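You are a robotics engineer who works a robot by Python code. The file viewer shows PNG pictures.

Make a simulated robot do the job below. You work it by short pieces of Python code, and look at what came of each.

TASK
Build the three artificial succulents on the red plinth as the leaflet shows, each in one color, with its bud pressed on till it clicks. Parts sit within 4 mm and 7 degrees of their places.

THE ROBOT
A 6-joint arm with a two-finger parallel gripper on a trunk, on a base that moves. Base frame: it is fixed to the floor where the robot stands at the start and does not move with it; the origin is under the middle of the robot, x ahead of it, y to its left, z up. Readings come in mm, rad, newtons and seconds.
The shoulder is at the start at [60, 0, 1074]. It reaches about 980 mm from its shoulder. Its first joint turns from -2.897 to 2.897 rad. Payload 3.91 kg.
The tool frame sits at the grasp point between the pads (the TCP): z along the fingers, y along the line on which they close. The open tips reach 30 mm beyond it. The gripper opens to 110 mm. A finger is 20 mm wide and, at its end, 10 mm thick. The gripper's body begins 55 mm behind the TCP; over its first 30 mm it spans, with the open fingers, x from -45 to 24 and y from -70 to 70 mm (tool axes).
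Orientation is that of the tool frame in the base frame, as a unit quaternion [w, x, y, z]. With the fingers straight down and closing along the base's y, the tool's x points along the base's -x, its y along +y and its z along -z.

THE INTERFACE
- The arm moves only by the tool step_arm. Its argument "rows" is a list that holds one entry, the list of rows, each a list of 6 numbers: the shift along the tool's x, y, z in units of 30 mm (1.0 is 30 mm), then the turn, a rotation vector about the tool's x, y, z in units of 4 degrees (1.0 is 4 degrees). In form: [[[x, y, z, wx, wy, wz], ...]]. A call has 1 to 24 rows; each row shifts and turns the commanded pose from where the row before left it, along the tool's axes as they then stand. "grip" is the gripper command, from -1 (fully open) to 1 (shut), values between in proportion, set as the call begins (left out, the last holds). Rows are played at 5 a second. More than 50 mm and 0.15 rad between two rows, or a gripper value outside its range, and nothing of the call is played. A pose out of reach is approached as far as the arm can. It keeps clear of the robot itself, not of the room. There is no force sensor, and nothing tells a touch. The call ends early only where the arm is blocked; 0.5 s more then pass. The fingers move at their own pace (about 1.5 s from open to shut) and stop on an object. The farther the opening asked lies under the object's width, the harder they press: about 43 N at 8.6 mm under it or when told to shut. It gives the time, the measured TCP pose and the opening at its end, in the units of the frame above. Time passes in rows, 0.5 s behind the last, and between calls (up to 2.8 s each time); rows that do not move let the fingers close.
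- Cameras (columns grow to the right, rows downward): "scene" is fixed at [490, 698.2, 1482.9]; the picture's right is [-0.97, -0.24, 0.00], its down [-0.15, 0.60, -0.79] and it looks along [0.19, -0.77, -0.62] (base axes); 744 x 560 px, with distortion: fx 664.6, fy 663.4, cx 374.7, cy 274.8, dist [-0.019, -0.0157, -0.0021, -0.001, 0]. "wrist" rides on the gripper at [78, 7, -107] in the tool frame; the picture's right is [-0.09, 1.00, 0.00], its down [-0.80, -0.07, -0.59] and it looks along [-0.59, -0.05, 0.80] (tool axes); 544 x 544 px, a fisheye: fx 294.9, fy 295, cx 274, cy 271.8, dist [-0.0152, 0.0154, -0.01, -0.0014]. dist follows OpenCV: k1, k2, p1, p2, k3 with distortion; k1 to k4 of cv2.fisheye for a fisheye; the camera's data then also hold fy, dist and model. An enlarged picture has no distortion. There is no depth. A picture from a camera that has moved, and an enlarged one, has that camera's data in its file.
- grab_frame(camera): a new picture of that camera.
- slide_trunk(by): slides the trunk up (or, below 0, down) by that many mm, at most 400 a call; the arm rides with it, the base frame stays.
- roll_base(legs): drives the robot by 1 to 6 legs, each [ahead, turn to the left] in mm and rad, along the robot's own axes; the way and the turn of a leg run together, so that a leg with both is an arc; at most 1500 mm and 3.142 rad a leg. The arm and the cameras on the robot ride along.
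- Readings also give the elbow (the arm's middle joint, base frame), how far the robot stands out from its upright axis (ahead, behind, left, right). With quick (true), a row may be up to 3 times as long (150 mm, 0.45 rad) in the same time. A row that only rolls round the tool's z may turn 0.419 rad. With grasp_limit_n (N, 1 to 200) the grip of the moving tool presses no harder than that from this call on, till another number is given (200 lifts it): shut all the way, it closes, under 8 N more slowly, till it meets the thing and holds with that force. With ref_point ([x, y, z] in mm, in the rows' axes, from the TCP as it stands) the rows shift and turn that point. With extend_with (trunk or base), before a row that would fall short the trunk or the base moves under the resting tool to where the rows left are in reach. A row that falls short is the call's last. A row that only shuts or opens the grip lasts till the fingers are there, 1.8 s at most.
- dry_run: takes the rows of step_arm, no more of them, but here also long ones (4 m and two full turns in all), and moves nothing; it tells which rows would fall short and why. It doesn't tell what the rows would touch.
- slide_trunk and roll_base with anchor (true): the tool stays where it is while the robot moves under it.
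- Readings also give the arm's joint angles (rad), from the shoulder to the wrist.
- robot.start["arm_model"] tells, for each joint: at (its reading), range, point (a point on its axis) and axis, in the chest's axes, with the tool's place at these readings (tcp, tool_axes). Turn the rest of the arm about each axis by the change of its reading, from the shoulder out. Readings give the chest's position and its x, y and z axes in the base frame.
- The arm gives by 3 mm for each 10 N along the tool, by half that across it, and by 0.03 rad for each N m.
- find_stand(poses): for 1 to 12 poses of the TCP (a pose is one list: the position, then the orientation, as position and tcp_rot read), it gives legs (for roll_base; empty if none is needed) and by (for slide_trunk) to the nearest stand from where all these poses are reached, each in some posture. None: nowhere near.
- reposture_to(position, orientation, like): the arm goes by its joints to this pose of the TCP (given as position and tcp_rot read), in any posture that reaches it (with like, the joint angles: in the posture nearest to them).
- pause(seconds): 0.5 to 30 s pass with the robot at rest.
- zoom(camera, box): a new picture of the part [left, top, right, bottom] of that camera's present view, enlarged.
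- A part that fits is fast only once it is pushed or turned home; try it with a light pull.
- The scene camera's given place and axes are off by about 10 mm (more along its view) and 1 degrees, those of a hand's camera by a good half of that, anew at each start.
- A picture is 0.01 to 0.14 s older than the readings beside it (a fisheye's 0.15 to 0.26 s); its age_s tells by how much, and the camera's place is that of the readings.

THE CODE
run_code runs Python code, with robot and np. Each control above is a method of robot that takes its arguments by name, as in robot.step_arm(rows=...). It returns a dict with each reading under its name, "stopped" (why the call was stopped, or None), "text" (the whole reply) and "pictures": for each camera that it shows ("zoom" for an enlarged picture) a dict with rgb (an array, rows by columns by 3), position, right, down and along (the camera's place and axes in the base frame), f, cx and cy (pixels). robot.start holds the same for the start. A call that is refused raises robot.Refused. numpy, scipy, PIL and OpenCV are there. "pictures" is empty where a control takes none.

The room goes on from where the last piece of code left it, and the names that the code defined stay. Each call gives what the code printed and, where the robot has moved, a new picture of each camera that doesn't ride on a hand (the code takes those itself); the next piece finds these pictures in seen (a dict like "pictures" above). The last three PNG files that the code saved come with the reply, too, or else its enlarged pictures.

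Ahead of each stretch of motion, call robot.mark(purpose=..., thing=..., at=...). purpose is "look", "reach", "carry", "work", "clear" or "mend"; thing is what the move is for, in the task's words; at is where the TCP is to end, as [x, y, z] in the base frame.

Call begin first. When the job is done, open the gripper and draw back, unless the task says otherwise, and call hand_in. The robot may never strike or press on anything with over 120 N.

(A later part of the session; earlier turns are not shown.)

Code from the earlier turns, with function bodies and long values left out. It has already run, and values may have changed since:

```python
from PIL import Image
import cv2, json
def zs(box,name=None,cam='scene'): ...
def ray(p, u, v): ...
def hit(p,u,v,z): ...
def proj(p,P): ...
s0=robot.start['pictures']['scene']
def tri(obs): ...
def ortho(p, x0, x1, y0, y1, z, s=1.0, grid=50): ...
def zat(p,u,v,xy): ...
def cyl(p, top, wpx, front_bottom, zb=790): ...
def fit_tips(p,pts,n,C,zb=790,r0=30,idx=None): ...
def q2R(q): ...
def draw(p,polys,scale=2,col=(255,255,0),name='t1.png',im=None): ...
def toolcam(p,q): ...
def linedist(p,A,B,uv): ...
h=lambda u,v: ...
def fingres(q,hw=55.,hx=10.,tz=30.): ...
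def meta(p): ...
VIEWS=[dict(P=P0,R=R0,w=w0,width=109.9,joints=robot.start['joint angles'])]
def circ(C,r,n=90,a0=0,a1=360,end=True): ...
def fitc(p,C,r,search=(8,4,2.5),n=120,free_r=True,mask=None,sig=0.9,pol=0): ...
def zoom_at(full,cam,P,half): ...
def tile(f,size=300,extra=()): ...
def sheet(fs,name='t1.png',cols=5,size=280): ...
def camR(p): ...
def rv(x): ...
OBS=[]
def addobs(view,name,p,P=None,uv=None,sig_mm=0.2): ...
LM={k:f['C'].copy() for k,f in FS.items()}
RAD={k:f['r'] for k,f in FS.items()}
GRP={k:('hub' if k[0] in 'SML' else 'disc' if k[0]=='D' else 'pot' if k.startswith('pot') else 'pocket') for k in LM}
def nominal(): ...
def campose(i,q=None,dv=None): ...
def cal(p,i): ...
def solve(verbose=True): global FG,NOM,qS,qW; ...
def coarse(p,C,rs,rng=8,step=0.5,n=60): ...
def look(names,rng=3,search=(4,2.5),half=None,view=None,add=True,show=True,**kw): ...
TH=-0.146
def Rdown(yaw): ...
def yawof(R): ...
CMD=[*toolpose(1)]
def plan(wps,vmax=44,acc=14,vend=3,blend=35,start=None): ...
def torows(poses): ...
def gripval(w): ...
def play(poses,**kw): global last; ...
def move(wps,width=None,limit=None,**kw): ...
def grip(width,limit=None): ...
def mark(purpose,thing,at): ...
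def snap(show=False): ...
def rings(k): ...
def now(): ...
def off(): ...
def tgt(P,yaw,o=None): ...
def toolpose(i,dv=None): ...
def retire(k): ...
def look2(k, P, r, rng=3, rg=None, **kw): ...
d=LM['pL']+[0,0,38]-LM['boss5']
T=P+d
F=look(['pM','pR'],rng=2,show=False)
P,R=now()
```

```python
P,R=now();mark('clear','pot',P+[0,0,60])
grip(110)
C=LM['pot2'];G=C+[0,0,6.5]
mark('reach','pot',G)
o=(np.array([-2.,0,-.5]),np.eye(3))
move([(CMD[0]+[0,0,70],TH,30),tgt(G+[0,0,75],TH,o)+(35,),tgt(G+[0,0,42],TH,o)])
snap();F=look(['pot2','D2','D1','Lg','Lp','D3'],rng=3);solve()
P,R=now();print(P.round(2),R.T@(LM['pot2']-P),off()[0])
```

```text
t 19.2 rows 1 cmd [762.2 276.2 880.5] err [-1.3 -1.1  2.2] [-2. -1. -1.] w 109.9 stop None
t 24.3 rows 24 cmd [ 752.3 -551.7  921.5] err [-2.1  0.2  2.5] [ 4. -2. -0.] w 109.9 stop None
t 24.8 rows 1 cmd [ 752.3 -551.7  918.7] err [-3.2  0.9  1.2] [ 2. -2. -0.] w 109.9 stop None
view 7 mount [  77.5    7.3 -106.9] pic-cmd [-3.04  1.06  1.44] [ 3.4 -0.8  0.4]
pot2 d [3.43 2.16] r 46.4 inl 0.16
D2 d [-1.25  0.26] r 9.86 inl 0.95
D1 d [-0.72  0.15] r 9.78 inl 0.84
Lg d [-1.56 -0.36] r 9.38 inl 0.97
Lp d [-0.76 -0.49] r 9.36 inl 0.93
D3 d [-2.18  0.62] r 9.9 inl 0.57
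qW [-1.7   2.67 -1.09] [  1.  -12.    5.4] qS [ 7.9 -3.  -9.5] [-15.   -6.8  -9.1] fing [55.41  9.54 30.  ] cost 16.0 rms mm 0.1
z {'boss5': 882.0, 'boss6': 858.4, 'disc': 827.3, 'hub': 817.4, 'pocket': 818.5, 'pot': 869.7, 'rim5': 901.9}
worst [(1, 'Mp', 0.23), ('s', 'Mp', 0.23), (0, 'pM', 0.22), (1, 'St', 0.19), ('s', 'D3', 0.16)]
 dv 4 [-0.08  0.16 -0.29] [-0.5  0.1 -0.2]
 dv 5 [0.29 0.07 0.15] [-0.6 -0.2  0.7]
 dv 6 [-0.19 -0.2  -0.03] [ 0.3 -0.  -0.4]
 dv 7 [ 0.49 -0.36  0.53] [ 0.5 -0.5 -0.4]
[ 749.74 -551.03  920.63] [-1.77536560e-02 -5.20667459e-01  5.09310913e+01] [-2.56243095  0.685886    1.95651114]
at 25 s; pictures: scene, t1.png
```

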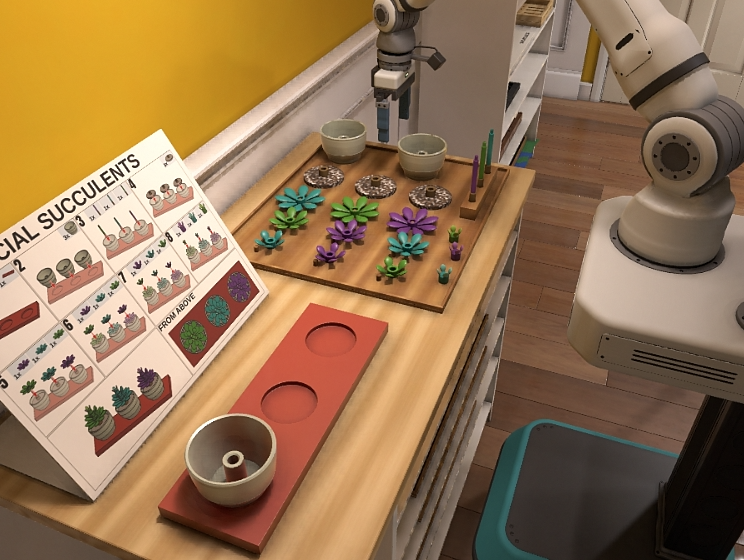

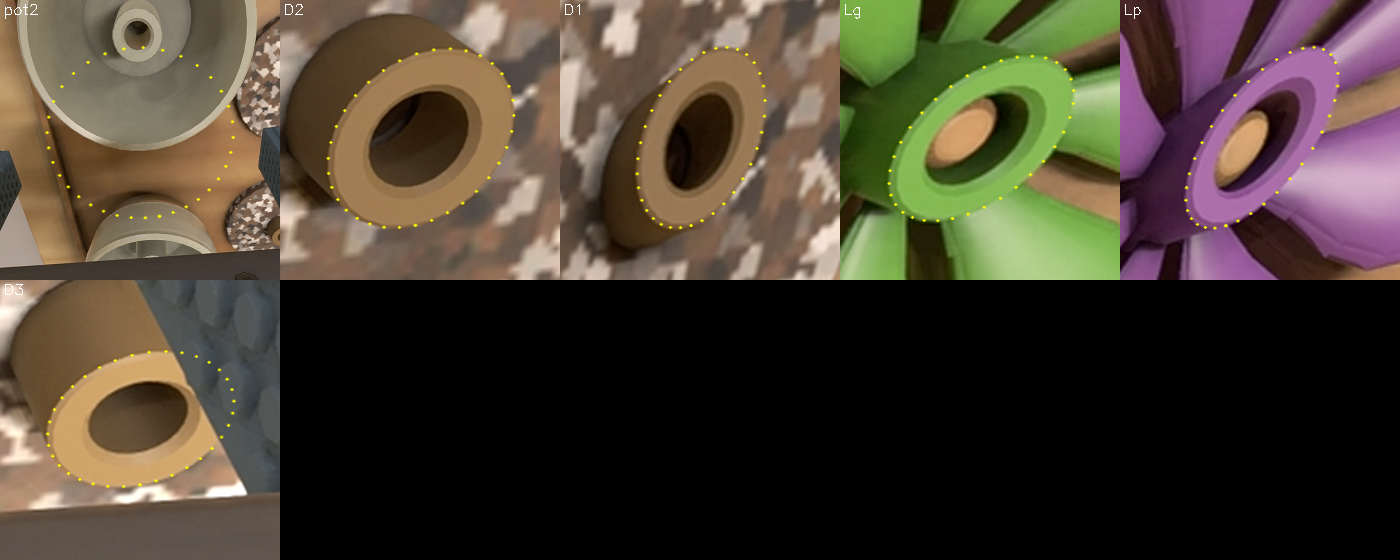

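```python
snapw=VIEWS[-1]['w'];Image.fromarray(snapw['rgb']).resize((1088,1088),Image.LANCZOS).save('w.png')
retire('pot2')
LM['pot2']=hit(cal(s0,'s'),422,143,869.7)
print(LM['pot2'])
F={'s':look(['pot2'],view='s',rng=10,show=False)['pot2']};LM['pot2']=F['s']['C'].copy()
F.update(look(['pot2'],rng=3,show=False))
F.update(look(['pot3','D1','D2','D3','Lp','Lg','Lt','Mt','Mp','Mg','Sg','Sp','St','pM','pR'],view='s',rng=2,add=False,show=False))
solve();sheet(F,cols=6,size=220)
P,R=now();print(LM['pot2'],R.T@(LM['pot2']-P))
Image.fromarray(zs([230,90,530,320])['rgb']).save('t2.png')
```

```text
[ 688.47681701 -538.52431605  869.7       ]
pot2 d [-1.13  4.91] r 46.0 inl 0.98
pot2 d [-1.13 -3.48] r 46.42 inl 0.13
pot3 d [-0.01  0.03] r 46.03 inl 0.99
D1 d [0.03 0.16] r 9.99 inl 0.88
D2 d [-0.02 -0.01] r 9.97 inl 0.88
D3 d [ 0.45 -0.36] r 10.17 inl 0.79
Lp d [-0.07  0.08] r 9.48 inl 0.95
Lg d [-0.02  0.12] r 9.48 inl 0.96
Lt d [ 0.06 -0.04] r 9.48 inl 0.9
Mt d [-0.07 -0.3 ] r 9.45 inl 0.97
Mp d [-0.08 -0.37] r 9.43 inl 0.95
Mg d [ 0.   -0.07] r 9.52 inl 0.98
Sg d [ 0.07 -0.09] r 9.44 inl 0.99
Sp d [ 0.16 -0.07] r 9.42 inl 0.97
St d [ 0.12 -0.03] r 9.43 inl 1.0
pM d [0.07 0.02] r 37.03 inl 0.99
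pR d [-0.02 -0.09] r 36.99 inl 1.0
qW [-1.7   2.67 -1.09] [  1.  -12.    5.4] qS [ 7.9 -3.  -9.5] [-15.   -6.8  -9.1] fing [55.41  9.54 30.  ] cost 16.0 rms mm 0.1
z {'boss5': 882.0, 'boss6': 858.4, 'disc': 827.3, 'hub': 817.4, 'pocket': 818.5, 'pot': 869.7, 'rim5': 901.9}
worst [(1, 'Mp', 0.23), ('s', 'Mp', 0.23), (0, 'pM', 0.22), (1, 'St', 0.19), ('s', 'D3', 0.16)]
 dv 4 [-0.08  0.16 -0.29] [-0.5  0.1 -0.2]
 dv 5 [0.29 0.07 0.15] [-0.6 -0.2  0.7]
 dv 6 [-0.19 -0.2  -0.03] [ 0.3 -0.  -0.4]
 dv 7 [ 0.49 -0.36  0.53] [ 0.5 -0.5 -0.4]
[ 687.34449864 -533.61765705  869.69829513] [64.31070705  7.95275084 50.90197226]
at 25 s; pictures: w.png, t1.png, t2.png
```

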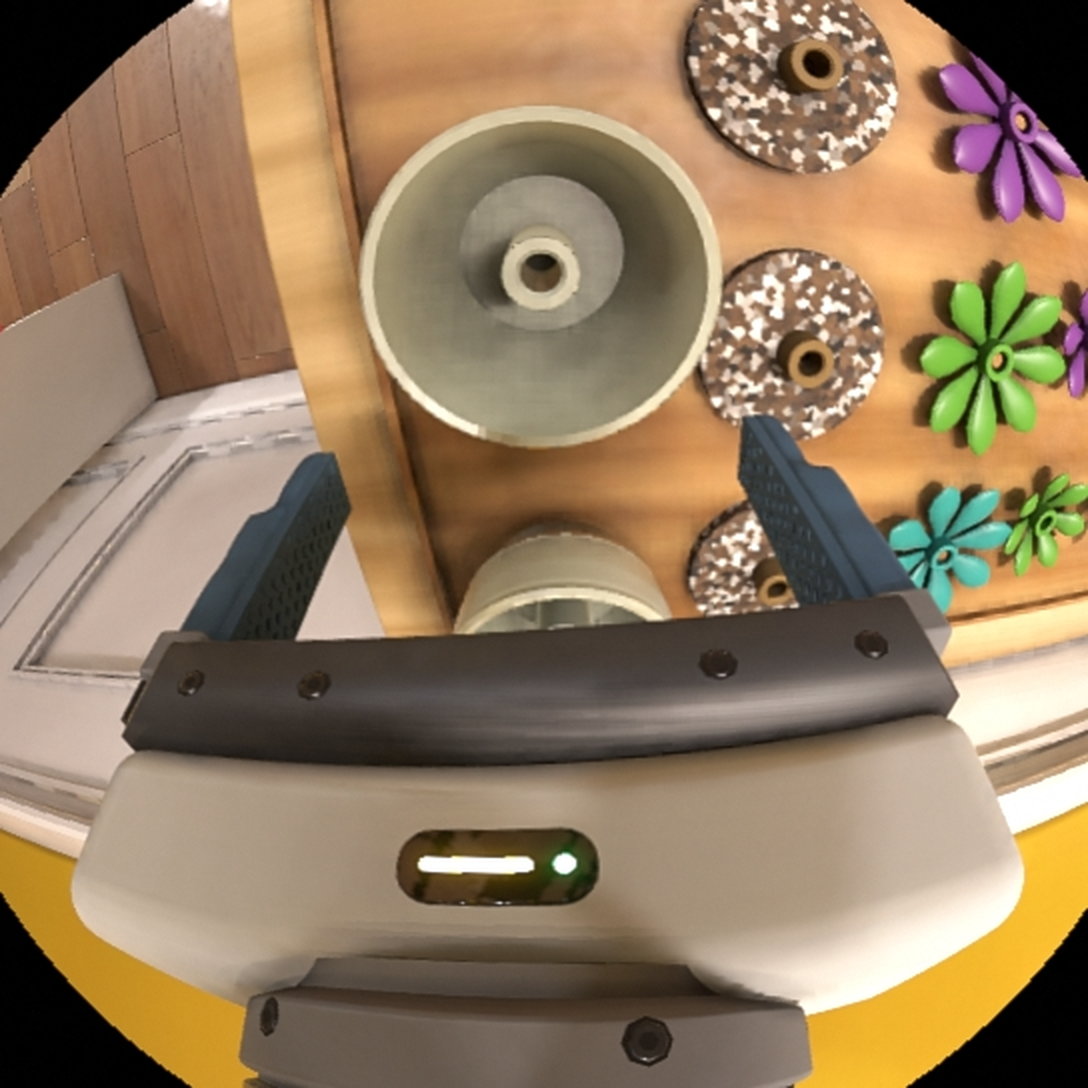

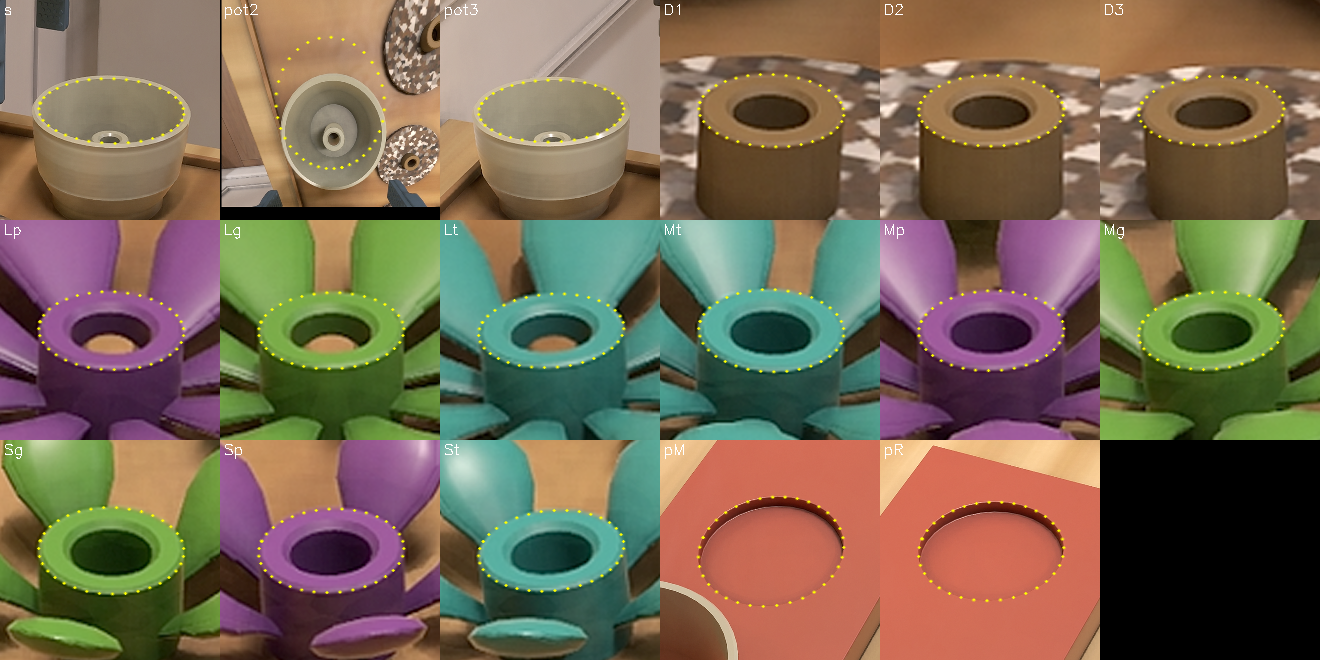

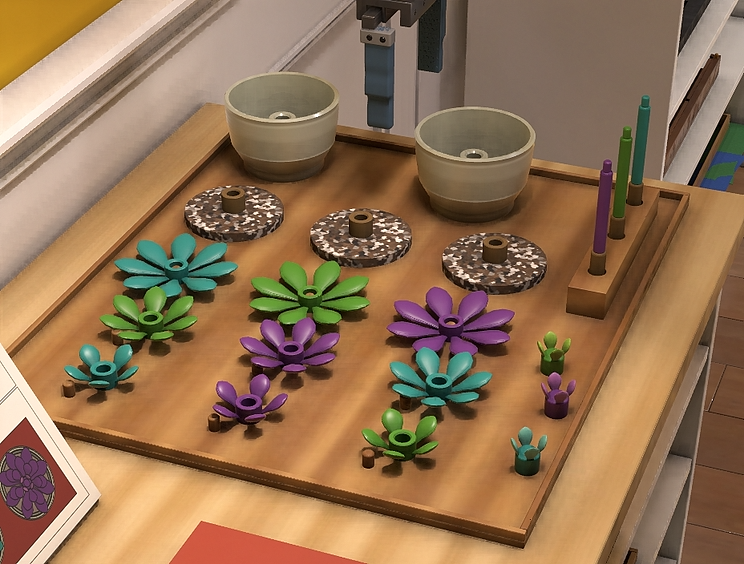

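```python
i=len(VIEWS)-1;pf=cal(VIEWS[i]['w'],i)
print(hit(pf,270,137.5,869.7),hit(pf,270,136,849.7))
w=robot.grab_frame(camera='wrist')['pictures']['wrist']
print(meta(w),meta(VIEWS[i]['w']),meta(F['pot2']['p']))
draw(cal(w,i),[circ(LM['pot2'],46)],name='w.png')
F={'s':look(['pot2'],view='s',rng=10,show=False,add=False)['pot2']}
F.update(look(['pot2'],rng=10,show=False,add=False));sheet(F,size=500)
```

```text
[ 705.04742095 -539.11956178  869.7       ] [ 707.8434071  -539.94204449  849.7       ]
{'position': array([ 673.3, -532.5, 1026.7]), 'right': array([0.2307, 0.973 , 0.004 ]), 'down': array([ 0.783 , -0.188 ,  0.5929]), 'along': array([ 0.5777, -0.1337, -0.8053]), 'f': 294.9, 'cx': 274.0, 'cy': 271.8, 'fy': 295.0, 'dist': array([-0.0152,  0.0154, -0.01  , -0.0014]), 'model': 'fisheye', 'age_s': 0.193} {'position': array([ 673.3, -532.5, 1026.7]), 'right': array([0.2307, 0.973 , 0.004 ]), 'down': array([ 0.783 , -0.188 ,  0.5929]), 'along': array([ 0.5777, -0.1337, -0.8053]), 'f': 294.9, 'cx': 274.0, 'cy': 271.8, 'fy': 295.0, 'dist': array([-0.0152,  0.0154, -0.01  , -0.0014]), 'model': 'fisheye', 'age_s': 0.193} {'position': array([ 675.49791081, -530.75495416, 1028.68238101]), 'right': array([0.23777883, 0.9712978 , 0.00646608]), 'down': array([ 0.77397884, -0.19348787,  0.60292553]), 'along': array([ 0.58687135, -0.13835832, -0.79777127]), 'f': 371.6, 'cx': 277.0, 'cy': 563.7, 'age_s': 0.193}
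pot2 d [ 0.01 -0.07] r 46.02 inl 0.97
pot2 d [-10.12  -1.52] r 46.95 inl 0.18
at 25 s; pictures: w.png, t1.png
```

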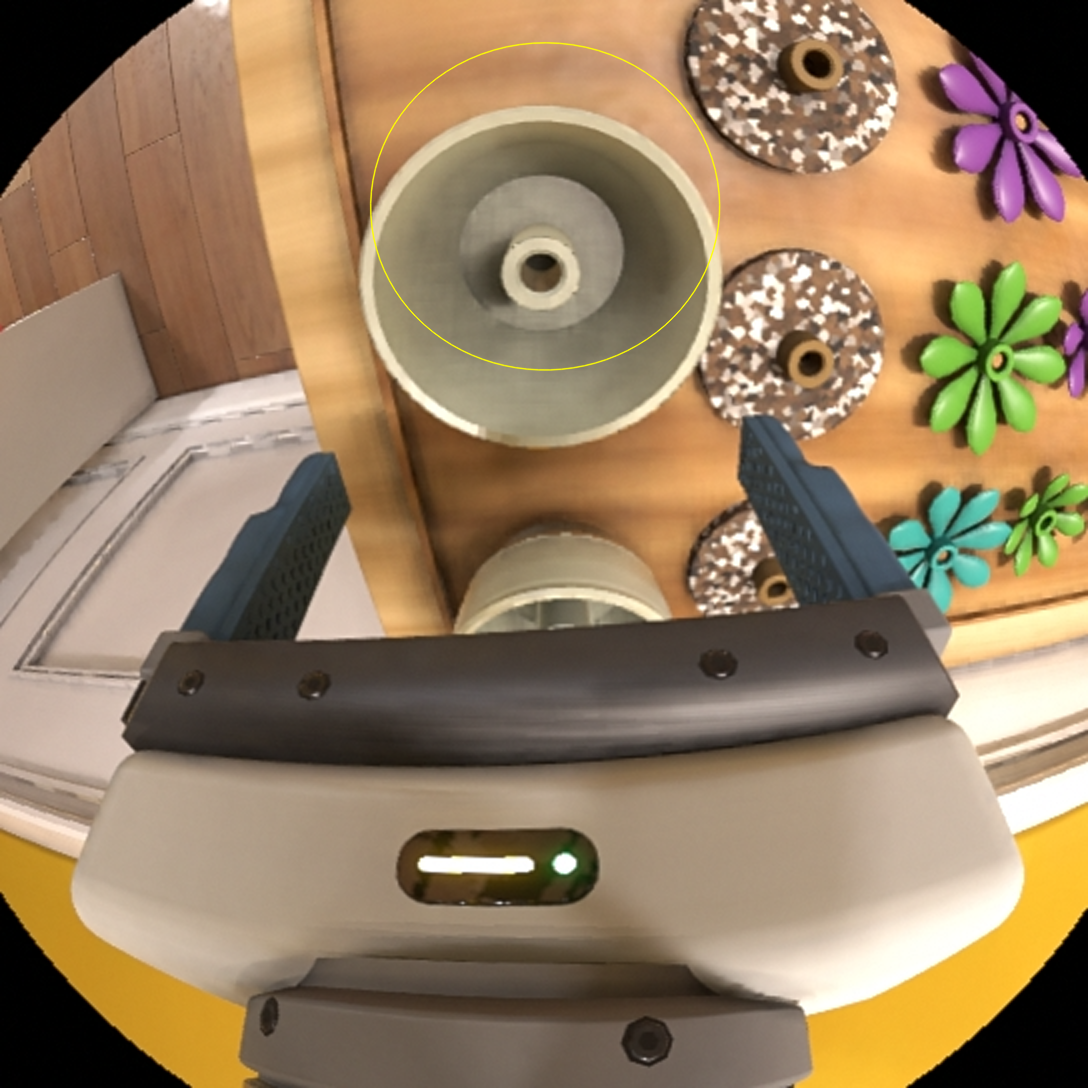

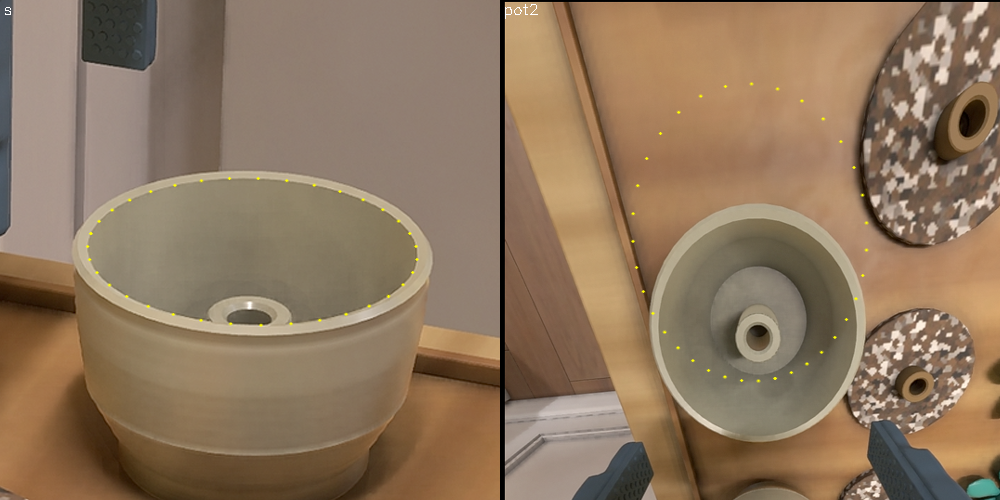

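```python
OBS[:]=[o for o in OBS if o[1]!='pot2']
last=robot.pause(seconds=1.0);print(last['position'],last['time'])
snap(True);i=len(VIEWS)-1
s=robot.grab_frame(camera='scene')['pictures']['scene']
F=look(['D2','D1','Lg','Lp'],rng=2,show=False);solve()
```

```text
[749.1, -550.7, 920.0] 25.8
view 8 mount [  77.5    7.3 -106.8] pic-cmd [-3.05  1.14  1.48] [ 3.1 -1.1  0.3]
D2 d [-0.    1.13] r 9.98 inl 0.93
D1 d [-0.87  1.22] r 9.89 inl 0.86
Lg d [-0.15  1.72] r 9.48 inl 0.97
Lp d [-0.83  1.75] r 9.47 inl 0.89
qW [-1.65  2.67 -1.02] [  1.1 -12.5   5.4] qS [ 7.8 -2.8 -8.9] [-14.9  -6.6  -9.1] fing [55.41  9.55 30.  ] cost 18.7 rms mm 0.1
z {'boss5': 881.9, 'boss6': 858.3, 'disc': 827.6, 'hub': 817.7, 'pocket': 818.5, 'pot': 870.0, 'rim5': 901.8}
worst [(1, 'Mp', 0.24), (0, 'pM', 0.21), ('s', 'Mp', 0.21), (1, 'St', 0.18), (1, 'Lp', 0.17)]
 dv 5 [0.26 0.05 0.19] [-0.6 -0.1  0.6]
 dv 6 [-0.22 -0.21 -0.01] [ 0.2  0.  -0.4]
 dv 7 [ 0.36 -0.24  0.8 ] [ 0.6 -0.4 -0.3]
 dv 8 [ 0.37 -0.47 -0.64] [-0.8 -0.4 -0.5]
at 26 s; pictures: scene, w.png
```

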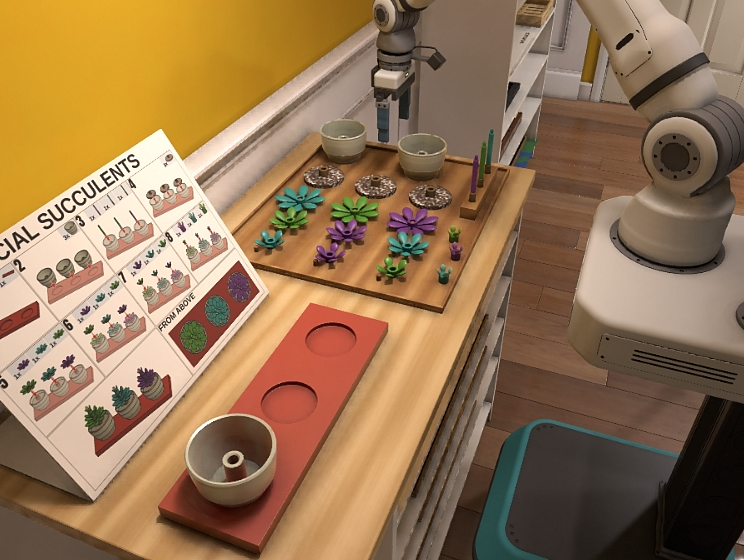

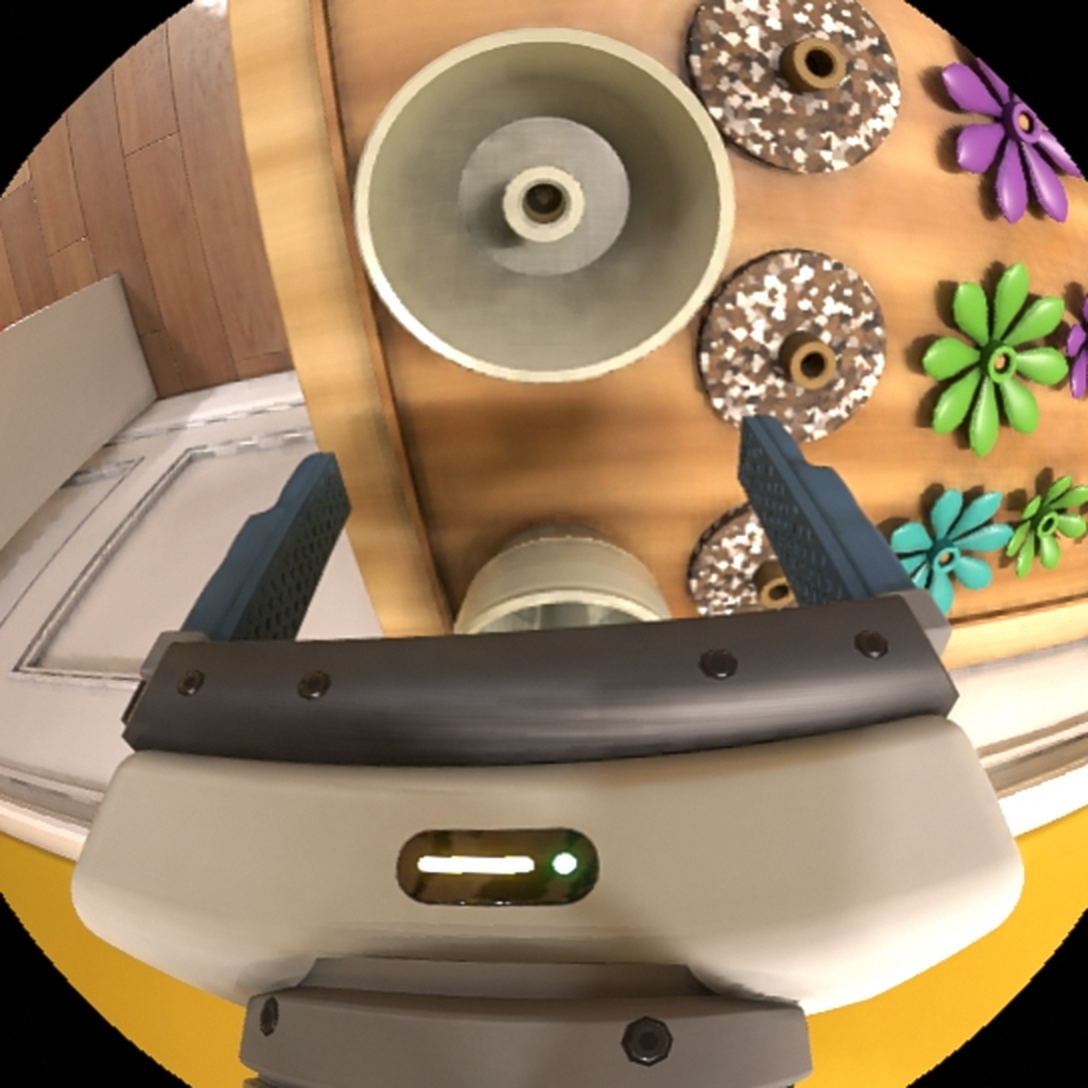

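```python
# pictures taken before the arm had quite settled: looser in z
LAG={2:1.2,3:1.0,5:1.2,6:0.5,7:1.4}
_tp=toolpose
def toolpose(i,dv=None):
    P,R=_tp(i,dv);return P+[0,0,LAG.get(i,0)],R
_plan=plan
def move(wps,width=None,limit=None,hold=1,**kw):
    a={}
    if width is not None:a['grip']=gripval(width)
    if limit is not None:a['grasp_limit_n']=limit
    ps=plan(wps,**kw)
    if 24<len(ps)+hold<=27:
        kw2=dict(kw);kw2.update(vmax=49,acc=20);p2=plan(wps,**kw2)
        if len(p2)+hold<=24: ps=p2
    return play(ps+[ps[-1]]*hold,**a)
solve(False)
F=look2('pot2',LM['pot2'],46,rng=4);solve();sheet(F,size=400)
P,R=now();print(LM['pot2'],R.T@(LM['pot2']-P),off()[0])
```

```text
pot2 d [ 0.04 -0.2 ] r 46.27 inl 1.0
pot2 d [ 0.17 -2.39] r 46.1 inl 0.97
qW [-1.62  2.63 -1.  ] [  0.8 -12.8   5.3] qS [ 7.6 -2.6 -7.3] [-14.5  -6.4  -8.8] fing [55.41  9.55 30.  ] cost 14.6 rms mm 0.09
z {'boss5': 882.8, 'boss6': 858.8, 'disc': 828.3, 'hub': 818.4, 'pocket': 819.0, 'pot': 870.8, 'rim5': 902.7}
worst [(1, 'Mp', 0.22), ('s', 'Mp', 0.21), (1, 'St', 0.17), (1, 'Lp', 0.15), ('s', 'Lg', 0.14)]
 dv 5 [0.2  0.16 0.01] [-0.3 -0.1  0.7]
 dv 6 [-0.19 -0.29  0.12] [ 0.   0.1 -0.5]
 dv 7 [ 0.31 -0.32  0.32] [ 0.2 -0.4 -0.3]
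 dv 8 [ 0.35 -0.48 -0.15] [-0.3 -0.4 -0.5]
[ 687.27471281 -533.7982833   870.75775204] [64.23054905  7.86375164 49.18528652] [-2.70333755  0.64694879  1.32136347]
at 26 s; pictures: t1.png
```

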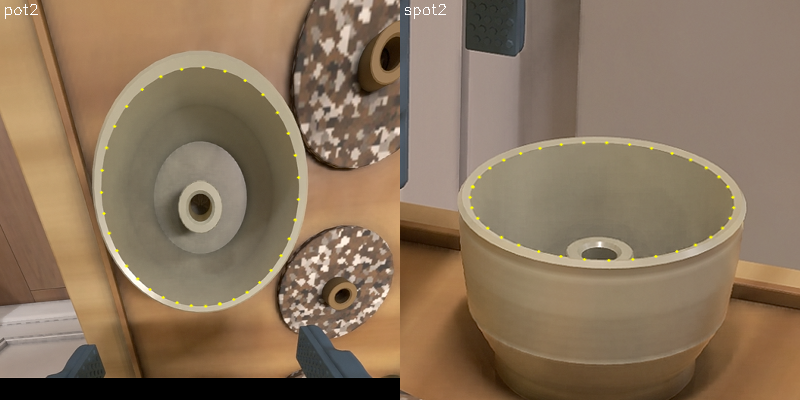

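```python
def grab_pot(k,refs):
    snap();F=look([k]+refs,rng=3,show=False,add=False)
    d=np.linalg.norm(F[k]['C']-LM[k])
    if F[k]['inl']<0.6 or d>4: sheet(F);raise RuntimeError('pot not where expected')
    for n,f in F.items():
        if f and f['inl']>.5:addobs(len(VIEWS)-1,n,f['p'],f['C'])
    solve(False);P,R=now();print('rel',(R.T@(LM[k]-P)).round(1))
    G=LM[k]+[0,0,6.5]
    move([tgt(G+[0,0,26],TH)+(5,),tgt(G,TH)],vmax=16,acc=8,hold=0)
    grip(0,limit=20);retire(k)
C=LM['pot2'];G=C+[0,0,6.5];mark('reach','pot',G)
move([tgt(G+[0,0,44],TH)+(8,),tgt(G+[0,0,35],TH)])
grab_pot('pot2',['D1','D2','Lp'])
snap(True)
```

```text
t 27.3 rows 6 cmd [ 690.  -534.4  910.9] err [-0.3 -0.2 -0.3] [ 5.  4. -2.] w 109.9 stop None
view 9 mount [  77.9    8.8 -107.1] pic-cmd [-0.1   0.56  0.07] [ 3.4  2.8 -1.9]
pot2 d [ 0.95 -1.15] r 46.02 inl 0.94
D1 d [ 1.07 -0.88] r 9.93 inl 0.89
D2 d [ 0.15 -2.31] r 9.97 inl 0.3
Lp d [ 0.96 -0.72] r 9.42 inl 0.88
rel [ 1.4 -1.2 40.1]
t 28.3 rows 4 cmd [ 688.2 -535.4  877.3] err [-1.   0.2 -0.2] [ 7.  1. -2.] w 109.9 stop None
t 29.9 rows 1 cmd [ 688.2 -535.4  877.3] err [-0.5  0.1 -0.2] [ 7.  1. -2.] w 99.9 stop None
view 10 mount [  77.4    7.2 -107.9] pic-cmd [-0.32 -0.06  0.54] [ 6.1  0.1 -2.6]
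at 30 s; pictures: scene, w.png
```

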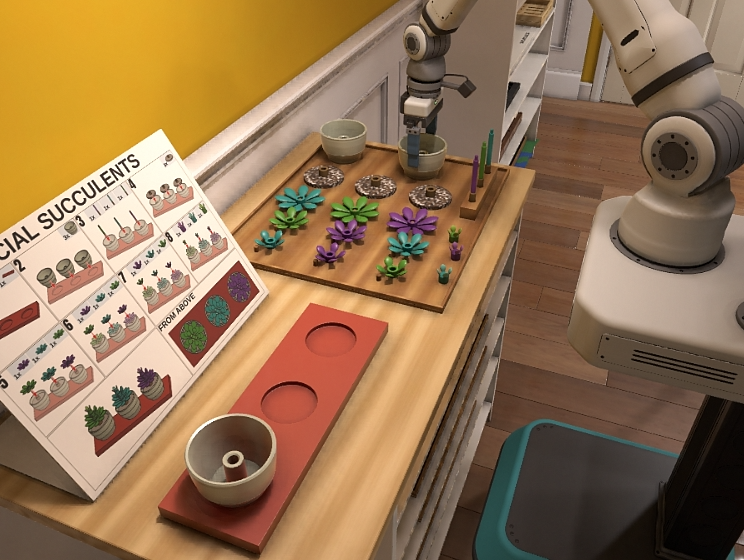

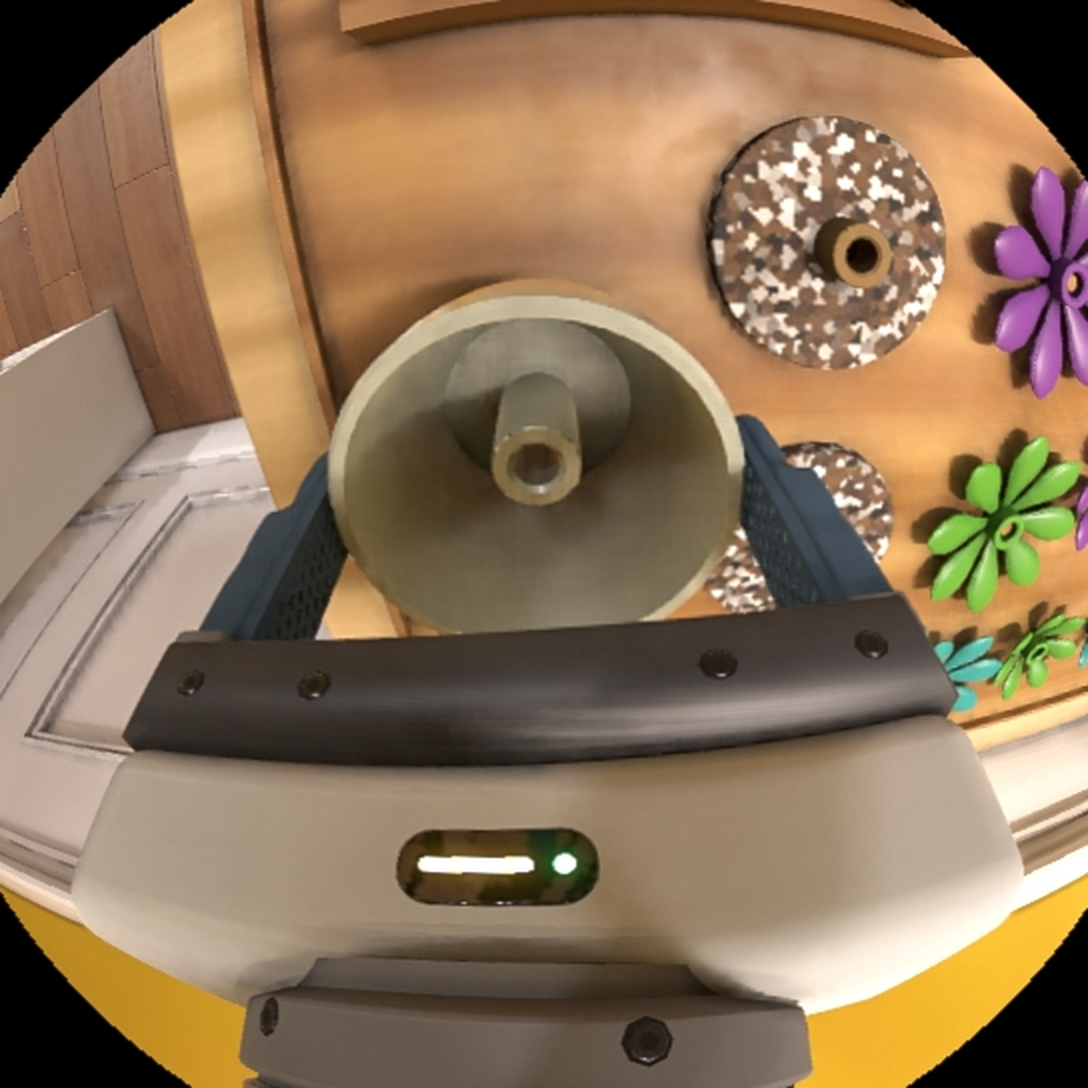

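```python
def carry_pot(pk,o):
    P,R=now();T=LM[pk]+[0,0,39.7+26.5];mark('carry','pot',T)
    move([tgt(P+[0,0,60],TH)+(40,),tgt(T+[0,0,58],TH,o)+(36,),tgt(T+[0,0,19],TH,o)])
    snap()
carry_pot('pM',(np.array([1,-2,2.]),np.eye(3)))
P,R=now();F=look(['pR'],rng=3,show=False)
F.update(look2('bL',LM['boss6'],11.5));GRP['bL']='boss'
F.update(look2('boss11',P+R@[0,0,26.5],11.5));solve();sheet(F)
P,R=now();print(P,R.T@(LM['boss11']-P),LM['boss11']-LM['pM'],LM['bL']-LM['pL'],off()[0])
```

```text
t 34.4 rows 22 cmd [742.  147.1 902.2] err [-1.1  0.2  3.6] [ 2. -0. -2.] w 99.9 stop None
view 11 mount [  77.7    7.4 -107.3] pic-cmd [-1.05  0.26  4.03] [ 2.7 -0.1 -2.5]
pR d [-0.39  1.84] r 36.66 inl 0.98
bL d [-1.6  -2.15] r 11.67 inl 0.85
bL d [-0.39  0.46] r 11.84 inl 0.82
boss11 d [ 0.12 -0.17] r 11.49 inl 0.85
boss11 d [ 0.07 -1.44] r 11.48 inl 0.81
qW [-1.61  2.6  -0.94] [  0.7 -13.1   5.2] qS [ 7.3 -2.  -7.5] [-14.7  -6.5  -8.6] fing [55.4   9.55 30.  ] cost 20.2 rms mm 0.1
z {'boss': 856.0, 'boss11': 880.0, 'boss5': 882.0, 'boss6': 857.9, 'disc': 828.0, 'hub': 818.1, 'pocket': 819.2, 'pot': 870.5, 'rim5': 901.9}
worst [('s', 'pR', 0.25), ('s', 'Mp', 0.22), (0, 'pM', 0.22), ('s', 'boss11', 0.21), (1, 'Mp', 0.21)]
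 dv 7 [ 0.49 -0.44  0.32] [ 0.1 -0.5 -0.3]
 dv 8 [ 0.55 -0.68 -0.1 ] [-0.2 -0.4 -0.5]
 dv 9 [-0.7   0.78 -0.17] [0.1 0.3 0.3]
 dv 11 [ 0.12 -0.49  0.37] [-0.4 -0.2 -0.3]
[741.04936794 146.90036689 906.48138567] [ 0.03187651 -0.13341521 26.44303966] [-1.76920031  1.00123325 60.79927275] [ 0.38822364 -0.83326718 36.81004153] [-0.95133285 -0.22187901  4.32643904]
at 34 s; pictures: scene, t1.png
```

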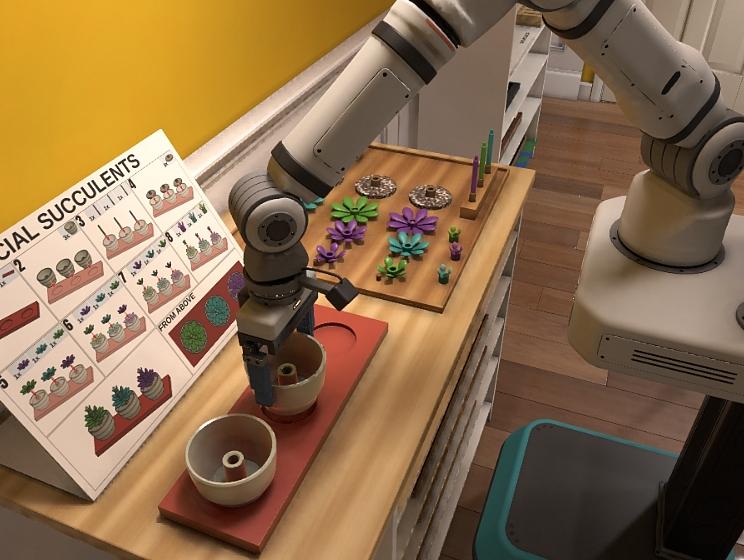

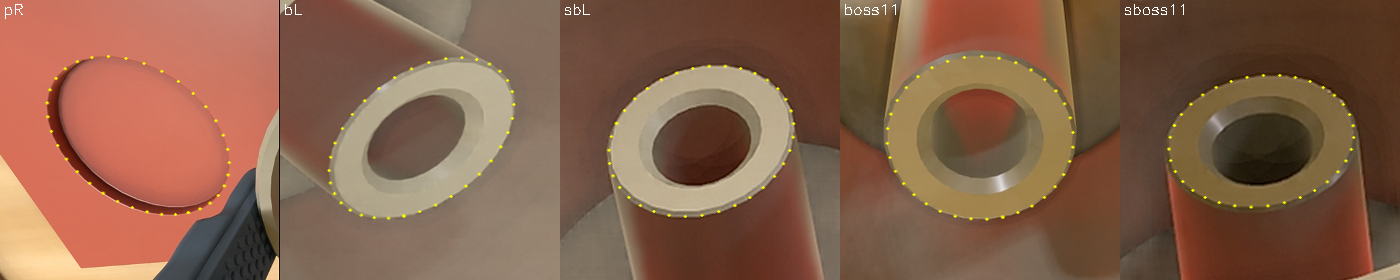

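```python
def seat_pot(pk,b):
    P,R=now();T=P+LM[pk]+[0,0,37.0]-LM[b];mark('carry','pot',T)
    move([tgt(T+[0,0,16],TH)+(5,),tgt(T,TH)],vmax=7,acc=5,vend=2)
    snap();k='boss%d'%(len(VIEWS)-1)
    F=look2(k,LM[pk]+[0,0,37.5],11.5);solve(False);sheet(F)
    print('seated',LM[k]-LM[pk],off()[0])
seat_pot('pM','boss11')
```

```text
t 35.8 rows 6 cmd [743.8 146.1 878.4] err [0.  0.3 4. ] [ 6. -2. -3.] w 99.9 stop None
view 12 mount [  76.4    7.3 -107. ] pic-cmd [0.69 0.08 4.24] [ 5.5 -2.5 -3.9]
boss12 d [1.57 0.39] r 11.47 inl 0.78
boss12 d [ 1.67 -1.13] r 11.55 inl 0.84
seated [ 0.84555355  0.60173428 39.40262834] [0.82575533 0.05867596 4.32571584]
at 36 s; pictures: scene, t1.png
```

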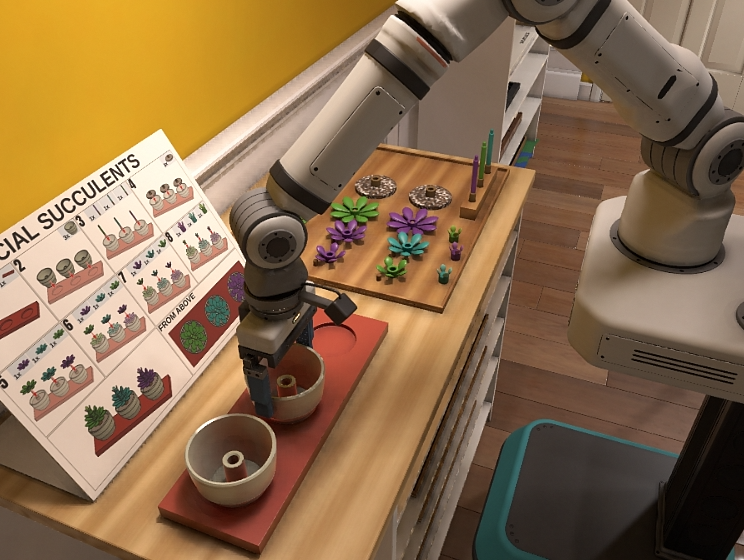

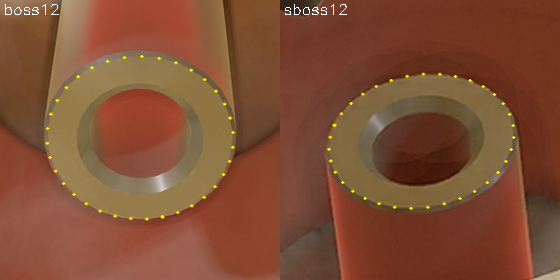

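```python
for o in OBS:
    if o[1].startswith('boss') and o[0]!='s':print(o[0],o[1],o[2].round(4))
solve()
P,R=now();print(P,R.T@(LM['boss12']-P),LM['boss12'],LM['pM'],LM['bL'],LM['pL'])
Image.fromarray(zs([170,330,370,520])['rgb']).save('t1.png')
```

```text
5 boss5 [-0.0191 -0.1312  0.9912]
6 boss6 [-0.0188 -0.131   0.9912]
11 boss11 [-0.019  -0.1264  0.9918]
12 boss12 [-0.0189 -0.1262  0.9918]
qW [-1.61  2.61 -0.93] [  0.7 -13.1   5.2] qS [ 7.1 -1.9 -7.5] [-14.7  -6.5  -8.5] fing [55.4   9.55 30.  ] cost 20.4 rms mm 0.1
z {'boss': 856.0, 'boss11': 880.0, 'boss12': 858.6, 'boss5': 881.9, 'boss6': 857.9, 'disc': 828.0, 'hub': 818.1, 'pocket': 819.2, 'pot': 870.5, 'rim5': 901.9}
worst [('s', 'pR', 0.25), ('s', 'boss11', 0.22), ('s', 'Mp', 0.22), (1, 'Mp', 0.21), (0, 'pM', 0.21)]
 dv 8 [ 0.55 -0.67 -0.1 ] [-0.2 -0.4 -0.5]
 dv 9 [-0.7   0.78 -0.17] [0.1 0.3 0.3]
 dv 11 [ 0.07 -0.48  0.34] [-0.4 -0.2 -0.3]
 dv 12 [ 0.17 -0.04  0.1 ] [-0. -0. -0.]
[744.59588031 146.18033715 882.68141063] [ 1.13613653  0.03818628 24.0879765 ] [743.53269287 146.46205922 858.5917211 ] [742.6880604  145.85889807 819.18692364] [762.59687134 273.6028116  855.99114169] [762.20056483 274.44152765 819.18692364]
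at 36 s; pictures: t1.png
```

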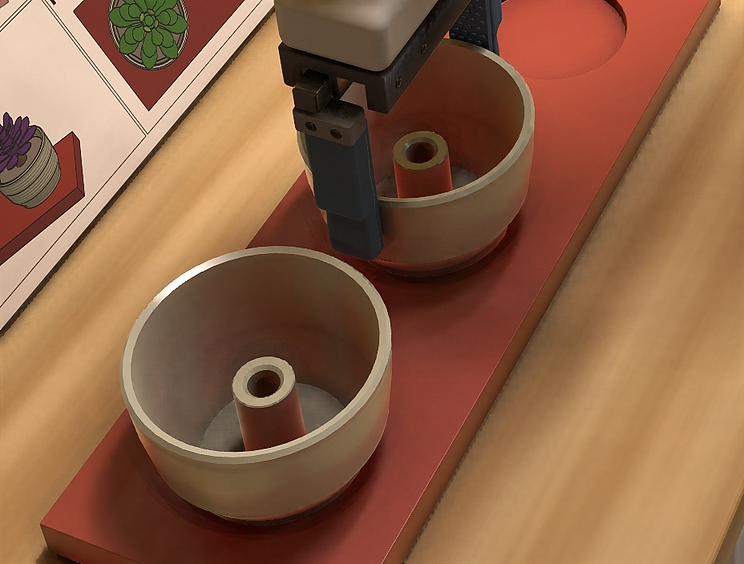

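```python
P,R=now();mark('clear','pot',P+[0,0,60])
grip(110)
C=LM['pot3'];G=C+[0,0,6.5]
mark('reach','pot',G)
o=(np.array([-1.5,0,1.]),np.eye(3))
move([(CMD[0]+[0,0,70],TH,30),tgt(G+[0,0,72],TH,o)+(35,),tgt(G+[0,0,37],TH,o)])
grab_pot('pot3',['D3','D2','Lt','Lg'])
```

```text
t 36.6 rows 1 cmd [743.8 146.1 878.4] err [-1.5 -0.8  3.2] [ 6. -2. -3.] w 110.3 stop None
t 41.3 rows 23 cmd [ 865.2 -568.1  913. ] err [ 0.2 -0.2  2.3] [ 4. -0. -0.] w 110.3 stop None
view 13 mount [  78.6    7.3 -105.4] pic-cmd [-0.1  -0.19  1.81] [ 3.1 -1.7  0.6]
pot3 d [-1.15 -1.9 ] r 45.58 inl 0.99
D3 d [-1.27 -2.87] r 9.84 inl 0.94
D2 d [-0.19 -3.12] r 9.76 inl 0.85
Lt d [-1.59 -3.83] r 9.36 inl 0.88
Lg d [-0.47 -4.12] r 9.36 inl 0.9
rel [ 1.7 -2.3 45.6]
t 42.9 rows 5 cmd [ 863.2 -569.9  873.8] err [-2.1 -1.4  2.8] [ 9. -4. -0.] w 110.3 stop None
t 44.5 rows 1 cmd [ 863.2 -569.9  873.8] err [-1.4  0.1  3.2] [ 1.  3. -2.] w 99.8 stop None
at 45 s; pictures: scene, 169_zoom.png, 170_zoom.png, 171_zoom.png
```

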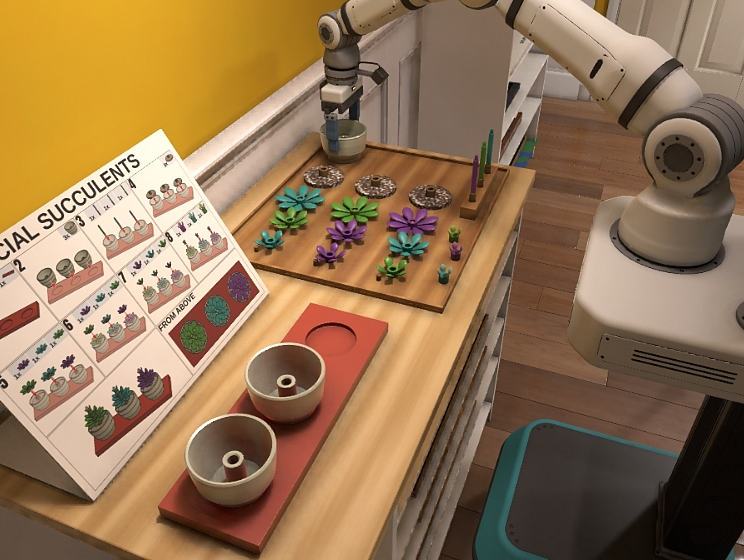

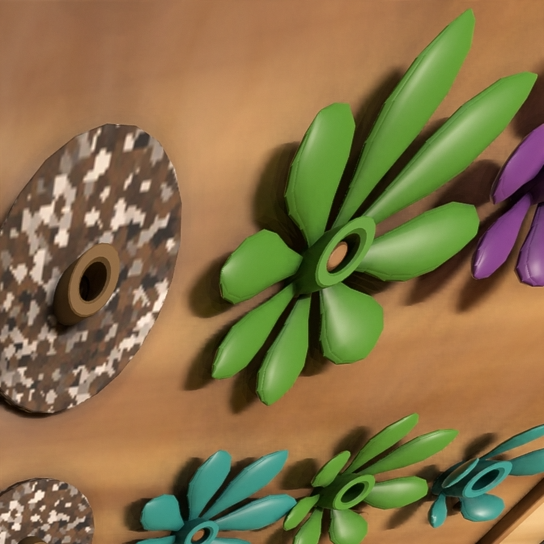

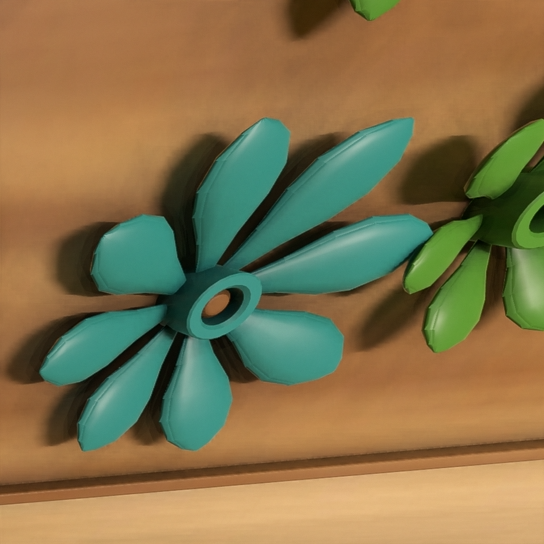

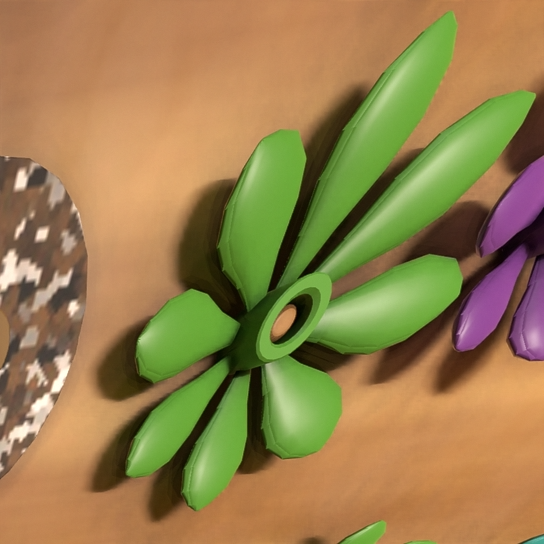

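```python
SV=[0.7,0.002]
snap();F=look(['D3','Lg','D2'],rng=3,show=False);solve(False)
P,R=now();print('rim in hand',R.T@(LM['pot3']-P));zin=(R.T@(LM['pot3']-P))[2]+20
carry_pot('pR',(np.array([0,-1,4.]),np.eye(3)))
P,R=now()
F=look(['Sp','Sg'],rng=4,show=False)
F.update(look2('bM',LM['pM']+[0,0,37.5],11.5));GRP['bM']='boss'
F.update(look2('boss15',P+R@[1,0,zin],11.5));solve();sheet(F,cols=3,size=330)
P,R=now();print(P,R.T@(LM['boss15']-P),LM['boss15']-LM['pR'],LM['bM']-LM['pM'],off()[0])
```

```text
view 14 mount [  77.9    7.2 -105.2] pic-cmd [-1.44 -0.08  2.54] [-1.2  2.1 -2.4]
D3 d [ 0.64 -0.47] r 9.98 inl 0.93
Lg d [0.17 0.58] r 9.56 inl 0.6
D2 d [-0.08 -0.08] r 9.96 inl 0.85
rim in hand [-1.46633562  1.30317495  5.63049017]
t 48.7 rows 20 cmd [723.4  19.  900.5] err [0.8 1.4 1.8] [ 2. -0. -0.] w 99.8 stop None
view 15 mount [  76.5    6.4 -107.8] pic-cmd [1.4  0.82 2.43] [ 1.7 -1.  -1.1]
Sp d [0.31 0.62] r 9.43 inl 0.97
Sg d [0.65 0.88] r 9.41 inl 1.0
bM d [ 1.9  -0.59] r 11.48 inl 0.92
bM d [ 1.21 -0.66] r 11.9 inl 0.92
boss15 d [ 3.06 -0.46] r 11.53 inl 0.85
boss15 d [ 2.2  -1.35] r 11.46 inl 0.83
qW [-1.61  2.76 -0.9 ] [  1.2 -13.2   6.1] qS [ 7.7 -2.4 -8.9] [-15.2  -7.   -9.1] fing [55.4   9.55 30.  ] cost 21.4 rms mm 0.09
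z {'boss': 856.5, 'boss11': 880.2, 'boss12': 858.7, 'boss15': 877.8, 'boss5': 882.4, 'boss6': 858.3, 'disc': 827.8, 'hub': 817.8, 'pocket': 819.4, 'pot': 870.1, 'rim5': 902.3}
worst [(0, 'pM', 0.3), ('s', 'boss11', 0.24), ('s', 'Mp', 0.23), (1, 'Mp', 0.2), ('s', 'pR', 0.2)]
 dv 12 [ 0.33 -0.07  0.19] [-0.  -0.1 -0. ]
 dv 13 [0.34 1.34 1.3 ] [ 1.9  0.4 -1.1]
 dv 14 [ 0.01  0.47 -0.53] [-0.7 -0.4  0.5]
 dv 15 [-0.5  -0.29 -0.04] [-1.   0.3  0.3]
[724.2578244   19.5716414  902.89246255] [-1.70486383  0.03922067 25.05715513] [ 2.55156576  1.18026654 58.4320078 ] [ 1.37247536 -0.95343392 37.06571339] [0.87890142 0.55144333 2.36061908]
at 49 s; pictures: scene, t1.png
```

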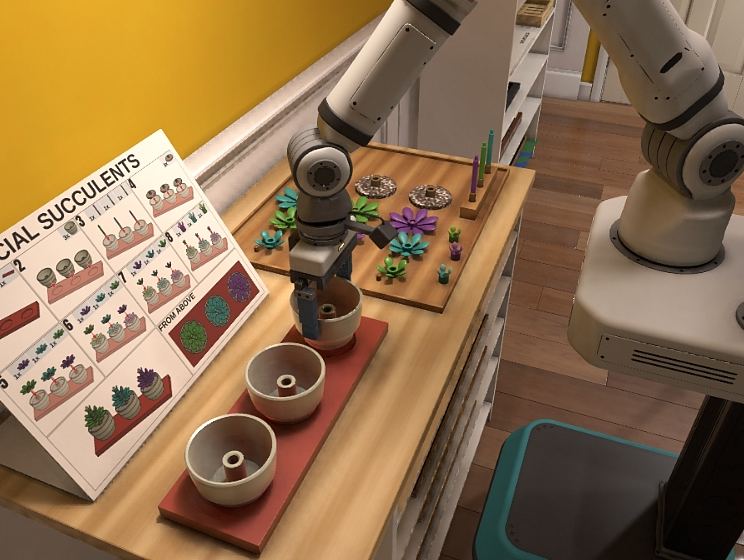

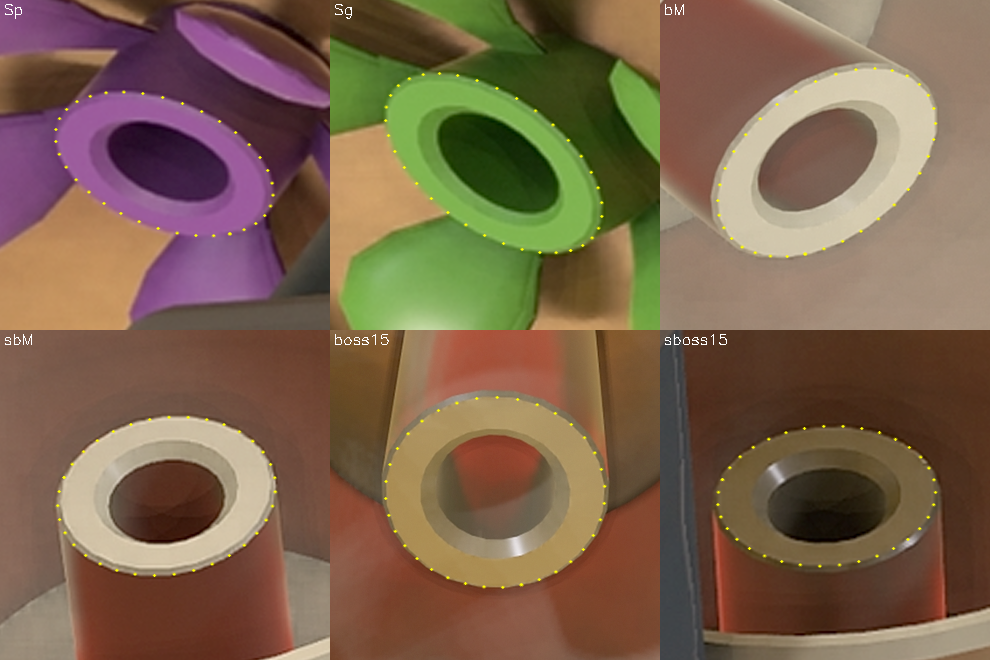

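```python
seat_pot('pR','boss15')
ps=cal(zs([440,120,564,213]),'s')
im=cv2.resize(ps['rgb'][:, 100:400],None,fx=2.5,fy=2.5,interpolation=cv2.INTER_CUBIC);Image.fromarray(im).save('t2.png')
draw(cal(VIEWS[2]['w'],2),[],scale=4,name=None)
Image.fromarray(cv2.resize(VIEWS[2]['w']['rgb'][30:120,200:544],None,fx=4.5,fy=4.5,interpolation=cv2.INTER_CUBIC)).save('t3.png')
```

```text
t 49.9 rows 6 cmd [720.8  17.8 879.1] err [ 1.5 -0.1  4.8] [ 0. -5. -1.] w 99.8 stop None
view 16 mount [  78.3    6.8 -105.9] pic-cmd [ 1.13 -0.25  4.45] [ 1.  -4.3 -0.4]
boss16 d [ 1.34 -1.11] r 11.65 inl 0.8
boss16 d [-0.26 -1.91] r 11.51 inl 0.79
seated [-0.57891598 -0.65225347 38.71959316] [ 0.3915342  -0.09705333  4.04037689]
at 50 s; pictures: scene, t1.png, t2.png, t3.png
```

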